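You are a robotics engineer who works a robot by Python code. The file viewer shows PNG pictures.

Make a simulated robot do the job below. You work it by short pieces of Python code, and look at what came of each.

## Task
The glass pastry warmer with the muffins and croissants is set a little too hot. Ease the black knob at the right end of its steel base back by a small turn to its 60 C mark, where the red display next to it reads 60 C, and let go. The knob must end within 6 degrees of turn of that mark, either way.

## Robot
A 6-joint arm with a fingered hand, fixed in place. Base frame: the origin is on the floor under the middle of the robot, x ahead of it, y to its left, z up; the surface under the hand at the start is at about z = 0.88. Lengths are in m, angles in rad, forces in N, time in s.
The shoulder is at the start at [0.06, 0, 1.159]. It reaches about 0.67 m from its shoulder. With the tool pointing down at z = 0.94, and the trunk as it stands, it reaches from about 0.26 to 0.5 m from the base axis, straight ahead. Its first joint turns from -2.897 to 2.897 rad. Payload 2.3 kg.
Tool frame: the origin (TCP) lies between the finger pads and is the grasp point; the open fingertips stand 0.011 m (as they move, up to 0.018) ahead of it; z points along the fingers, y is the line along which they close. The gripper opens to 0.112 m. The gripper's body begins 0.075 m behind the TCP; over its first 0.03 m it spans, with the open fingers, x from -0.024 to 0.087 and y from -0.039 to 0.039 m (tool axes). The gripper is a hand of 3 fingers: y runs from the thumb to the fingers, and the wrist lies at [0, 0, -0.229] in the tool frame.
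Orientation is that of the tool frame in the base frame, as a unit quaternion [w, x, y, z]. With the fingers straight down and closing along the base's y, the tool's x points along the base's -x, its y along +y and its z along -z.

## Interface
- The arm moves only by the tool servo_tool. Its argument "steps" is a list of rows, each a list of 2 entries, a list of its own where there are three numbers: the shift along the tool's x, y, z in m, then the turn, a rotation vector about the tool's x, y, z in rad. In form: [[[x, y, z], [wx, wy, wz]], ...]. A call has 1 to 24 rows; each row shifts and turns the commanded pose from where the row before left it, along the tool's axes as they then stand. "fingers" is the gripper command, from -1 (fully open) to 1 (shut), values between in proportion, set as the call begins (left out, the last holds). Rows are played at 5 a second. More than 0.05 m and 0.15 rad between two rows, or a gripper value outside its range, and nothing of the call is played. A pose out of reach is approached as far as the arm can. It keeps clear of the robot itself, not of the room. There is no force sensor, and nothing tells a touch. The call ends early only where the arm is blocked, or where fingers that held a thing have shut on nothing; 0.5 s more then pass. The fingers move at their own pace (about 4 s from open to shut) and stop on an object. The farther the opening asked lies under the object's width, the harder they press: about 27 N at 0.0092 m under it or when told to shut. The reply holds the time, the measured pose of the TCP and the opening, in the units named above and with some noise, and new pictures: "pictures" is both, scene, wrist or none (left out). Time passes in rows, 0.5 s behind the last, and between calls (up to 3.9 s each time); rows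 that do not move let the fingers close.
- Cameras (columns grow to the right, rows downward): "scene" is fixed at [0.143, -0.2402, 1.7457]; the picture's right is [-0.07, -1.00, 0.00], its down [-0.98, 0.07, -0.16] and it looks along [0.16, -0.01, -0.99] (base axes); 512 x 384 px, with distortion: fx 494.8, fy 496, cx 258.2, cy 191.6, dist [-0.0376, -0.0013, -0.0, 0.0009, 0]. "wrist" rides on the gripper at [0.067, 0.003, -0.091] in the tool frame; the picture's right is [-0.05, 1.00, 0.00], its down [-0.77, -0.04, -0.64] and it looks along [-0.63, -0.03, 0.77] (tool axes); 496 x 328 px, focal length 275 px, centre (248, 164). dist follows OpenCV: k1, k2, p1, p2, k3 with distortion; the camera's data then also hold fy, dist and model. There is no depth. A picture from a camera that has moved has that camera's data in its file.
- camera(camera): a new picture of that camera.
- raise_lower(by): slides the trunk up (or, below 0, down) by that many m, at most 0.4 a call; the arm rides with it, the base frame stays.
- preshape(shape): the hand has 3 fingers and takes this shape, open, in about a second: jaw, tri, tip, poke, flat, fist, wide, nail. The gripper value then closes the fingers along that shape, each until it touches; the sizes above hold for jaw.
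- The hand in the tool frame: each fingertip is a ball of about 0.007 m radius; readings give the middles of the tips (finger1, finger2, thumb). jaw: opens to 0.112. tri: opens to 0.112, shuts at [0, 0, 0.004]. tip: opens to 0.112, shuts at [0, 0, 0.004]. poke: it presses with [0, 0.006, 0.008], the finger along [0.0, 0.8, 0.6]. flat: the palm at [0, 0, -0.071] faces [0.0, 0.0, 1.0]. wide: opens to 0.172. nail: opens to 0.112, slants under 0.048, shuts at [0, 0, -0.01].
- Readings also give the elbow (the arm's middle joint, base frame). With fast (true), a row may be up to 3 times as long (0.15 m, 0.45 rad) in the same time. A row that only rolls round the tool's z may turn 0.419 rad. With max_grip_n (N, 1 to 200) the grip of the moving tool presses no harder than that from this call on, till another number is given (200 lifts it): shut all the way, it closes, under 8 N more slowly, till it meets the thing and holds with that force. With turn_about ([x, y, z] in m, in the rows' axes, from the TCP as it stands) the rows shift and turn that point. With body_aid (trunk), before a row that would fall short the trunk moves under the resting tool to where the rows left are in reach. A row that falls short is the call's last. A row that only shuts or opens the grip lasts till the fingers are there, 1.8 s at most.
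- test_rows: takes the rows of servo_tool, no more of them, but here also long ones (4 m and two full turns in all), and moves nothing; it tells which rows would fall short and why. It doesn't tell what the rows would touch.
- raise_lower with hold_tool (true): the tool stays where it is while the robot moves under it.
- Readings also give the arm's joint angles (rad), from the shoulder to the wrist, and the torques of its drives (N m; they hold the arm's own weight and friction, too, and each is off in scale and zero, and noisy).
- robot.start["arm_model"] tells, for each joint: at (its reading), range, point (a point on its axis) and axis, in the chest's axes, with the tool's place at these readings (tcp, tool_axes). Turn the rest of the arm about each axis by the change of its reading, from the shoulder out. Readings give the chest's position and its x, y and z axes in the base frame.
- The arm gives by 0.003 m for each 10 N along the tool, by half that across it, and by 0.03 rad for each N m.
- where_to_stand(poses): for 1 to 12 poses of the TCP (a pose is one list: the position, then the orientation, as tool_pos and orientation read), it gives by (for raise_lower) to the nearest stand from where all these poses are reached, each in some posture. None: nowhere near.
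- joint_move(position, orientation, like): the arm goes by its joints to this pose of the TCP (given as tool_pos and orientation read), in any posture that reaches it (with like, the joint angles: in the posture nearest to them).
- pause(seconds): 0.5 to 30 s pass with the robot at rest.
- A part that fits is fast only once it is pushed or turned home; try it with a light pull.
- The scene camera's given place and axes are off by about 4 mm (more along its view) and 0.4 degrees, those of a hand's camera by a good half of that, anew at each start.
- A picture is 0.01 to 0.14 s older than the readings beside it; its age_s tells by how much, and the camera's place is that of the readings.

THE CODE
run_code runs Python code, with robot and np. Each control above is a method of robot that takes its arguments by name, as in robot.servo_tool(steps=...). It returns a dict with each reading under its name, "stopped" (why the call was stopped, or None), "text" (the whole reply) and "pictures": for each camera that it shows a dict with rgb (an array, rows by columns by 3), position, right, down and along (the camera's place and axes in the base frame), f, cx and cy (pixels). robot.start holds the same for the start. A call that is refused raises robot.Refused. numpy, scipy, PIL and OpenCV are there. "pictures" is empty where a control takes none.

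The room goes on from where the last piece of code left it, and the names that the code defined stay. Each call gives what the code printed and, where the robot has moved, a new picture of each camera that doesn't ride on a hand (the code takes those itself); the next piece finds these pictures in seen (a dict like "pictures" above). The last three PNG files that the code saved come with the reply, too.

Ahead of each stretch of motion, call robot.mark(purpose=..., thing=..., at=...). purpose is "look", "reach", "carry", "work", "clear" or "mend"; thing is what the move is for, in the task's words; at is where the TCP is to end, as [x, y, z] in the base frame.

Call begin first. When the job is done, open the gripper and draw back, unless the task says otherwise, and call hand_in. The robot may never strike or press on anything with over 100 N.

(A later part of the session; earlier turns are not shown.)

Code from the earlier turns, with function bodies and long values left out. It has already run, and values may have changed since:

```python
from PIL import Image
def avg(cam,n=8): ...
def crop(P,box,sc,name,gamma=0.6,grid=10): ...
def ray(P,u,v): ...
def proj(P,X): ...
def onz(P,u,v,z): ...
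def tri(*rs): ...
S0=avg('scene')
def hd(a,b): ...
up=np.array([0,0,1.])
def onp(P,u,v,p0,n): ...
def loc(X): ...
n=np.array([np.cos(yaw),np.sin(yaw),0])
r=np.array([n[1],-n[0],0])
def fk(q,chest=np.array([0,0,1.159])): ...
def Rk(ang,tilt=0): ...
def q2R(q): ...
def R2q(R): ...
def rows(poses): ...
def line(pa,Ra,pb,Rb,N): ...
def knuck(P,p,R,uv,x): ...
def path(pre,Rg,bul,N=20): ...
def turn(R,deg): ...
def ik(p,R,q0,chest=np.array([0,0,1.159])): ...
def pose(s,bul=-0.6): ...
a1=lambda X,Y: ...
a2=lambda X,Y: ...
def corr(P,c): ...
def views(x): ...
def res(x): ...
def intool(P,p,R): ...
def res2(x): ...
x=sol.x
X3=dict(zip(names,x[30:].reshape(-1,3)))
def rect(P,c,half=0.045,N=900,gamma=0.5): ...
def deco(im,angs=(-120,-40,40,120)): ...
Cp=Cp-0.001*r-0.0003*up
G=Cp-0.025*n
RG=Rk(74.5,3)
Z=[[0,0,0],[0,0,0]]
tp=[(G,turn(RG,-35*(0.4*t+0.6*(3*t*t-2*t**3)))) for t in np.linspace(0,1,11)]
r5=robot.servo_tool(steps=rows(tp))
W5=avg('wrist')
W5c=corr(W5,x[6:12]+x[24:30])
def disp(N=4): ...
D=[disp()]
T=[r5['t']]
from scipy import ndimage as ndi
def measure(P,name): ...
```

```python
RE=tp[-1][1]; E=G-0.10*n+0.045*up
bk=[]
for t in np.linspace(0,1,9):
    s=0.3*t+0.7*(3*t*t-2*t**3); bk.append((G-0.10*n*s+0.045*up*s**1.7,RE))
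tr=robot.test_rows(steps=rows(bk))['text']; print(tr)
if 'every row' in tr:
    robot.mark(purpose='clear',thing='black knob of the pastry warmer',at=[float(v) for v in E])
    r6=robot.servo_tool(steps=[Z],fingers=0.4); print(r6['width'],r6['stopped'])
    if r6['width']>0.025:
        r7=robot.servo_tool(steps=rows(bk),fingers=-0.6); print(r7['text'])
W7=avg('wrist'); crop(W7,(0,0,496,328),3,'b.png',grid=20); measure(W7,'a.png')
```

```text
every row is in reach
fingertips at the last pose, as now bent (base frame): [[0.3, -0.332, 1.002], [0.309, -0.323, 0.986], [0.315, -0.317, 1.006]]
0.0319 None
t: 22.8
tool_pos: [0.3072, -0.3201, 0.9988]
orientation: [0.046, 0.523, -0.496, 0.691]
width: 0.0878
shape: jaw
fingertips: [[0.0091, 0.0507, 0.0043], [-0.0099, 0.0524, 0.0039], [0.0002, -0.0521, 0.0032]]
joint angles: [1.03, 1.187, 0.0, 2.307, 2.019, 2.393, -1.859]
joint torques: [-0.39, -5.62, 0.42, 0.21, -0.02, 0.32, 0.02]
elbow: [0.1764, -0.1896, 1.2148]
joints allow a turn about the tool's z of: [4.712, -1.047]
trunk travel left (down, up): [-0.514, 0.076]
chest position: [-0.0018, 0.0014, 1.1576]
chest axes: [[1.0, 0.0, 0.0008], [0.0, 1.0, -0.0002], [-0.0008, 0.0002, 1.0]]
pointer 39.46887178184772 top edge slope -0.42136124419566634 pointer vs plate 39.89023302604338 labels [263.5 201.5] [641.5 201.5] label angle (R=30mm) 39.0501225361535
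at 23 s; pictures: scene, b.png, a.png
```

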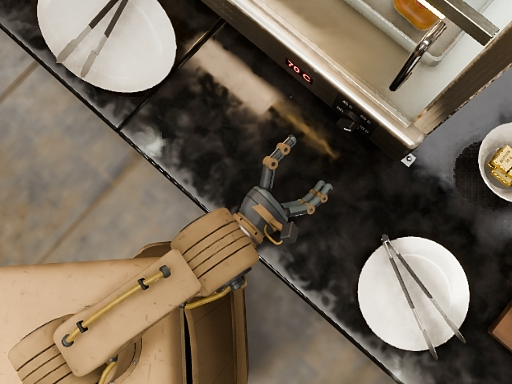

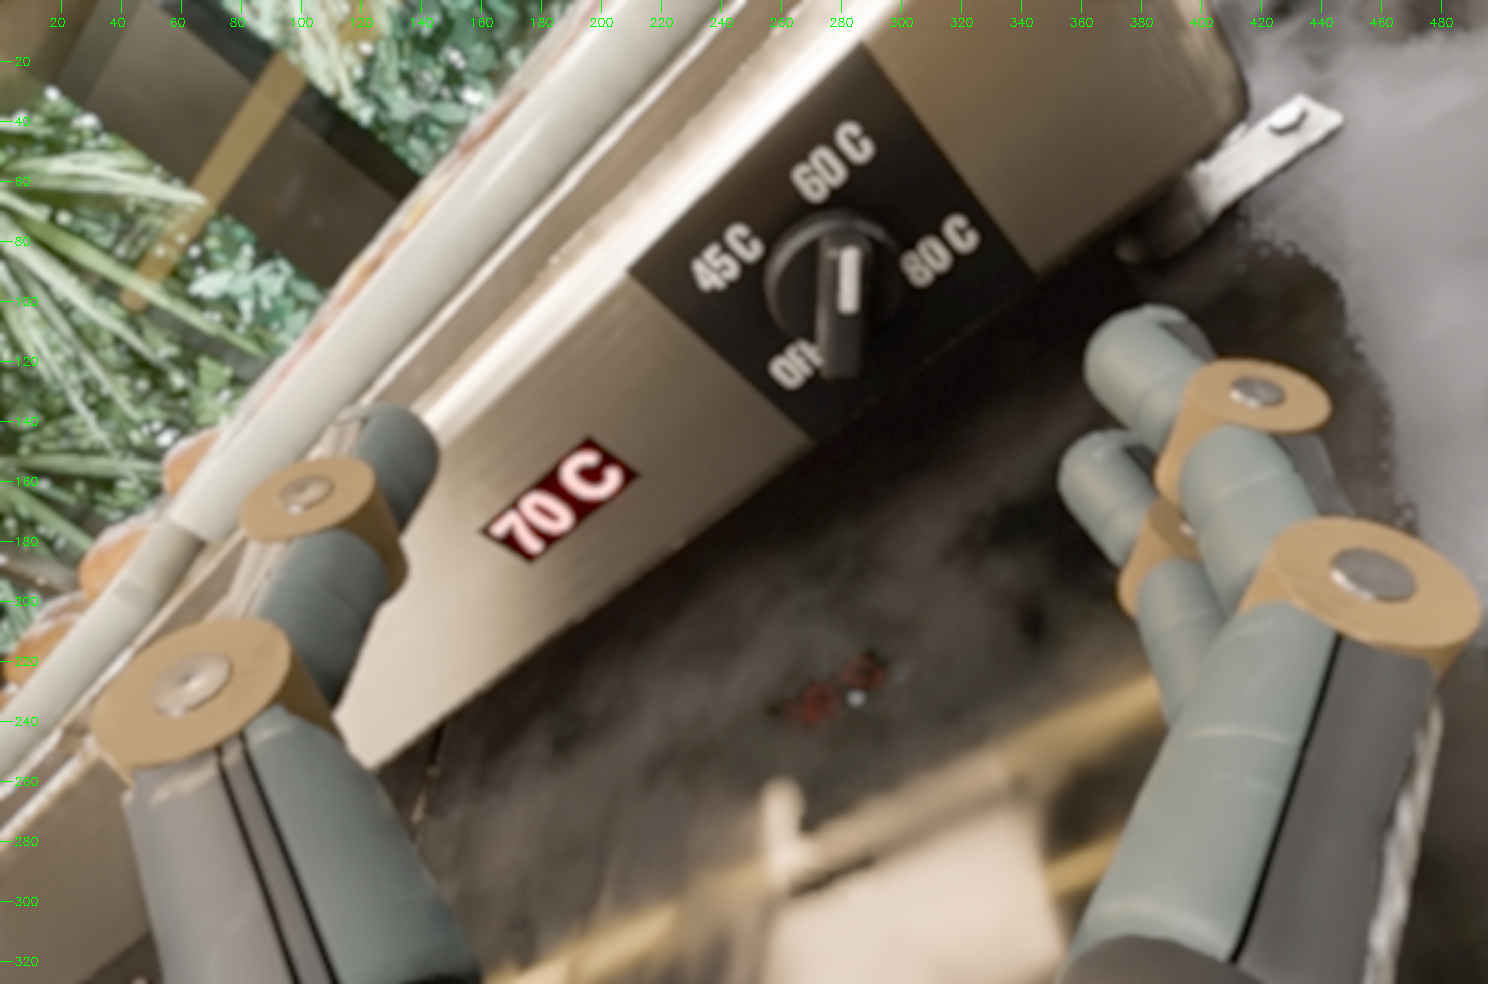

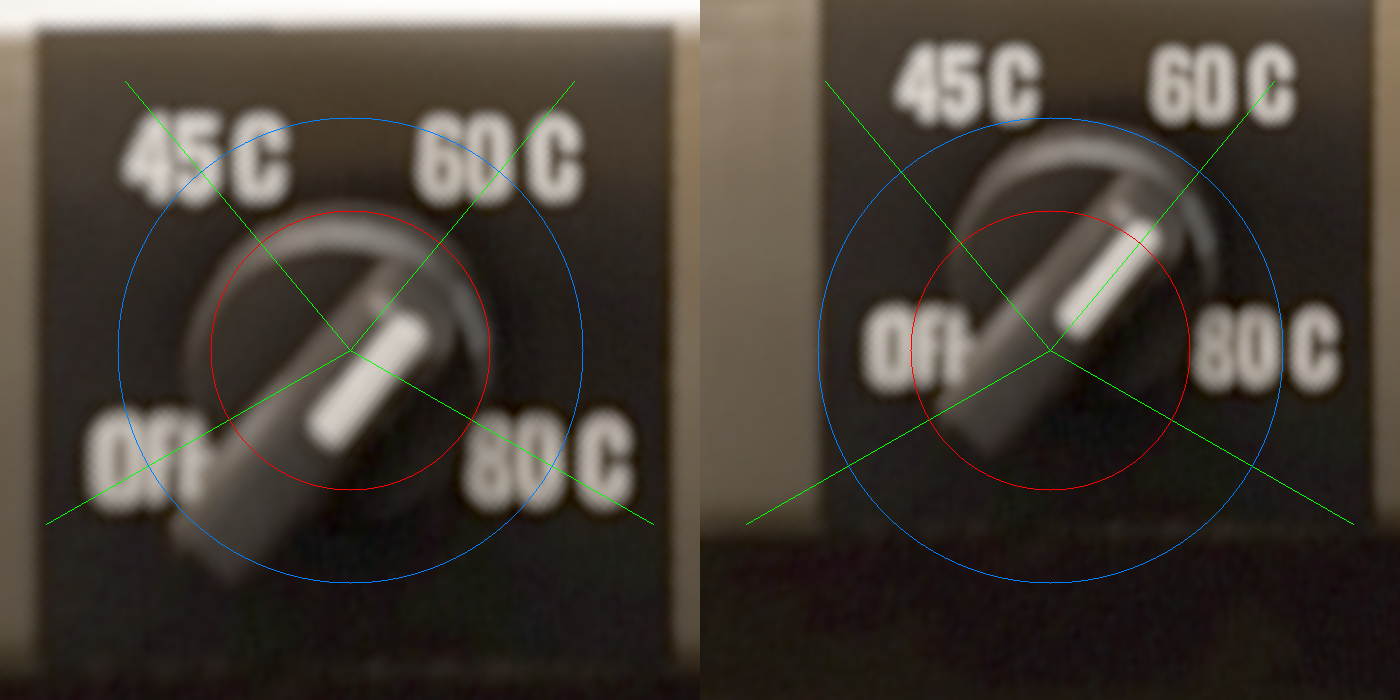

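```python
def dispw():
    P=corr(avg('wrist',2),x[6:12]+x[24:30]); return rect(P,X3['dC']-0.016*r,half=0.035,N=240,gamma=1.2)[50:190]
D=[];T=[]
for i in range(4):
    rp=robot.pause(seconds=10); D.append(dispw()); T.append(rp['t'])
print(T); Image.fromarray(np.hstack(D)).save('a.png')
```

```text
[32.8, 42.8, 52.8, 62.8]
at 63 s; pictures: scene, a.png
```

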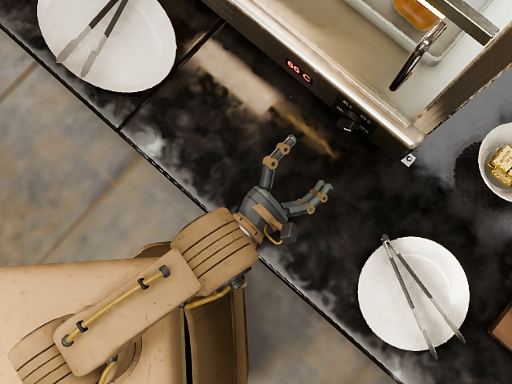

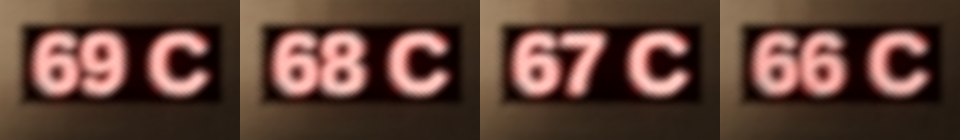

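```python
D=[];T=[]
for s_ in (30,20,15):
    rp=robot.pause(seconds=s_); D.append(dispw()); T.append(rp['t'])
print(T); Image.fromarray(np.hstack(D)).save('a.png')
```

```text
[92.8, 112.8, 127.8]
at 128 s; pictures: scene, a.png
```

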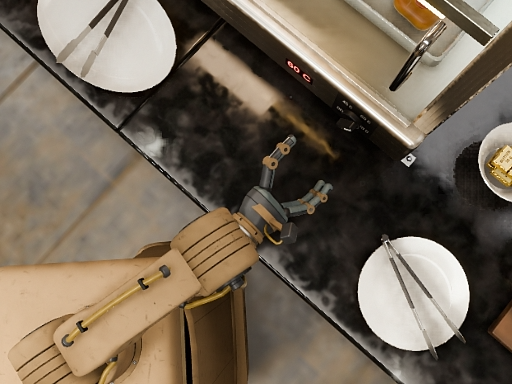

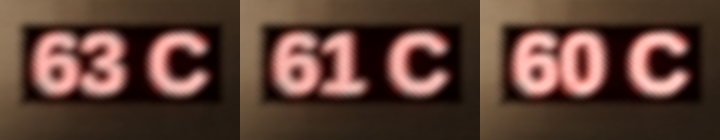

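```python
W8=avg('wrist'); measure(W8,'a.png'); crop(W8,(0,0,496,328),2,'b.png',gamma=1,grid=0)
S8=avg('scene'); Image.fromarray(np.hstack([S0['rgb'],S8['rgb']]).astype(np.uint8)).save('c.png')
```

```text
pointer 41.567256990971124 top edge slope -0.9456146320374624 pointer vs plate 42.512871623008586 labels [266.  202.5] [641.5 203.5] label angle (R=30mm) 38.743541102845676
at 128 s; pictures: a.png, b.png, c.png
```

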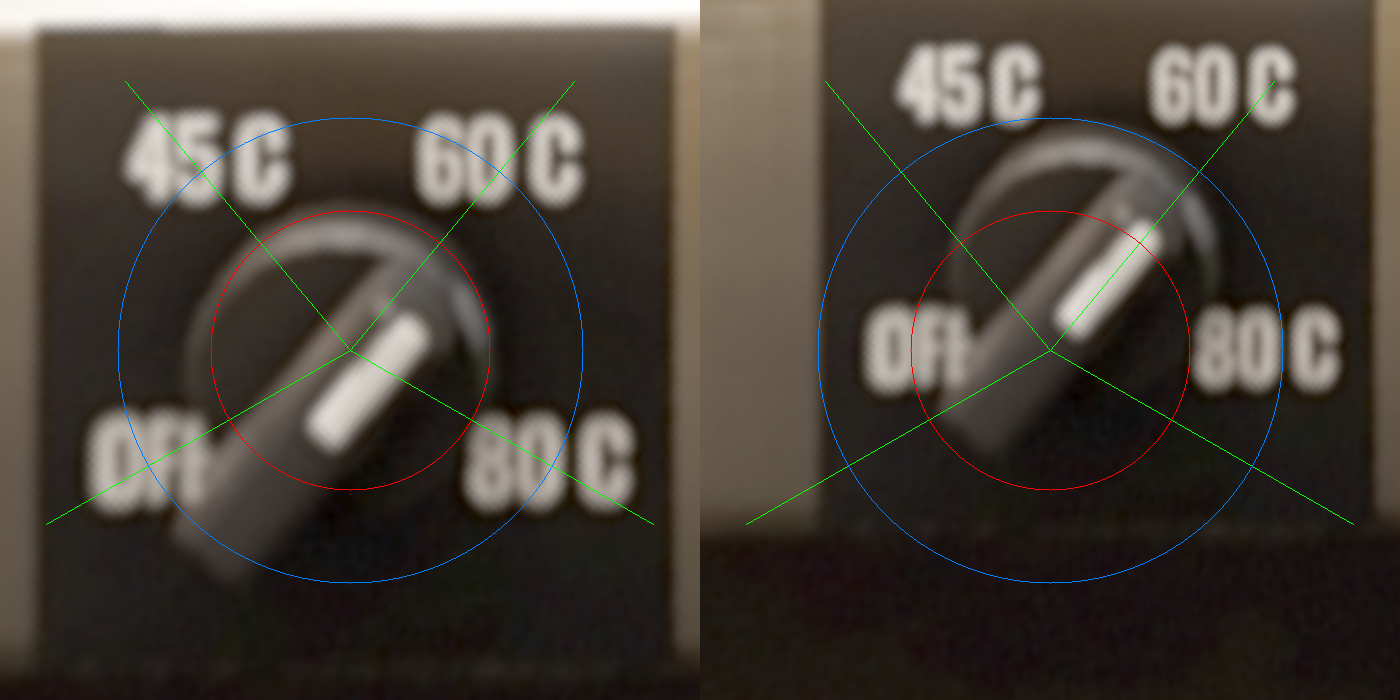

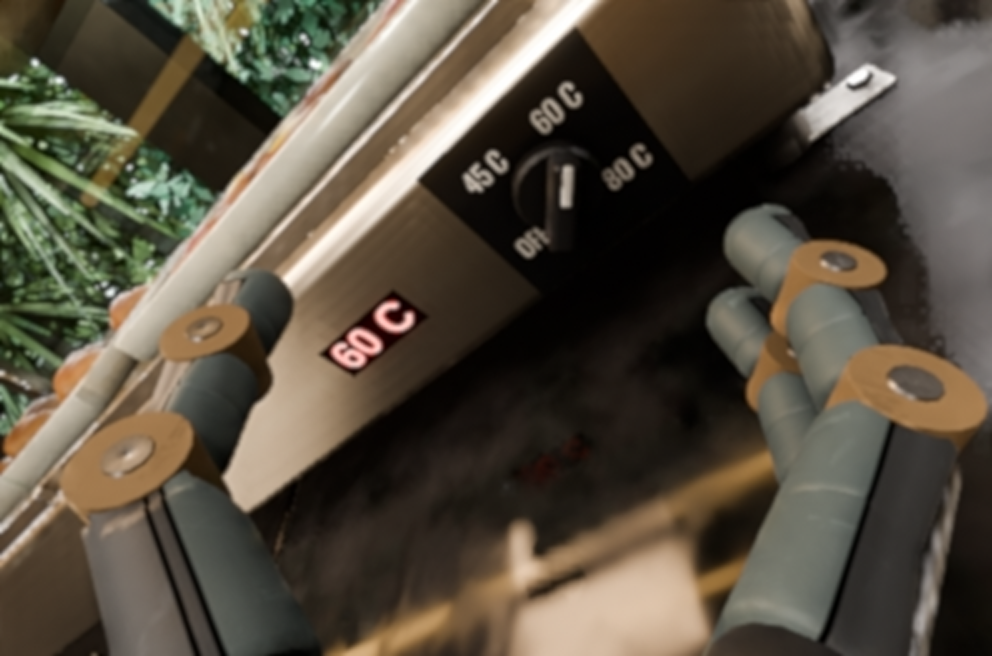

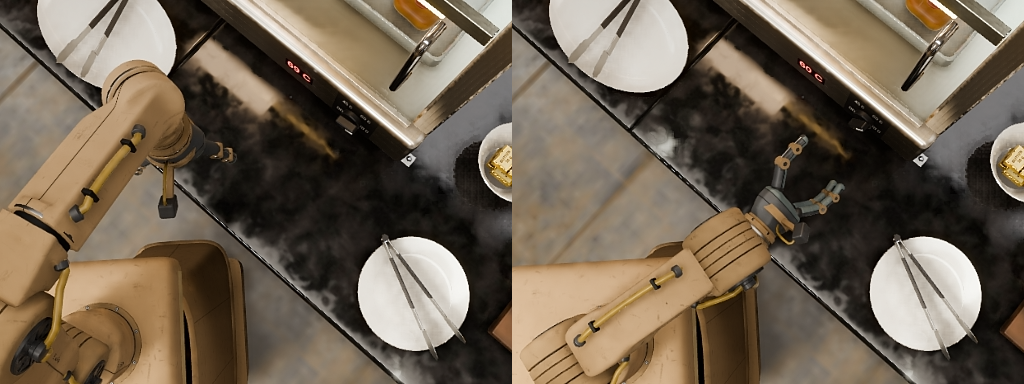

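Request:
hand_in()

```text
Handed in.
```

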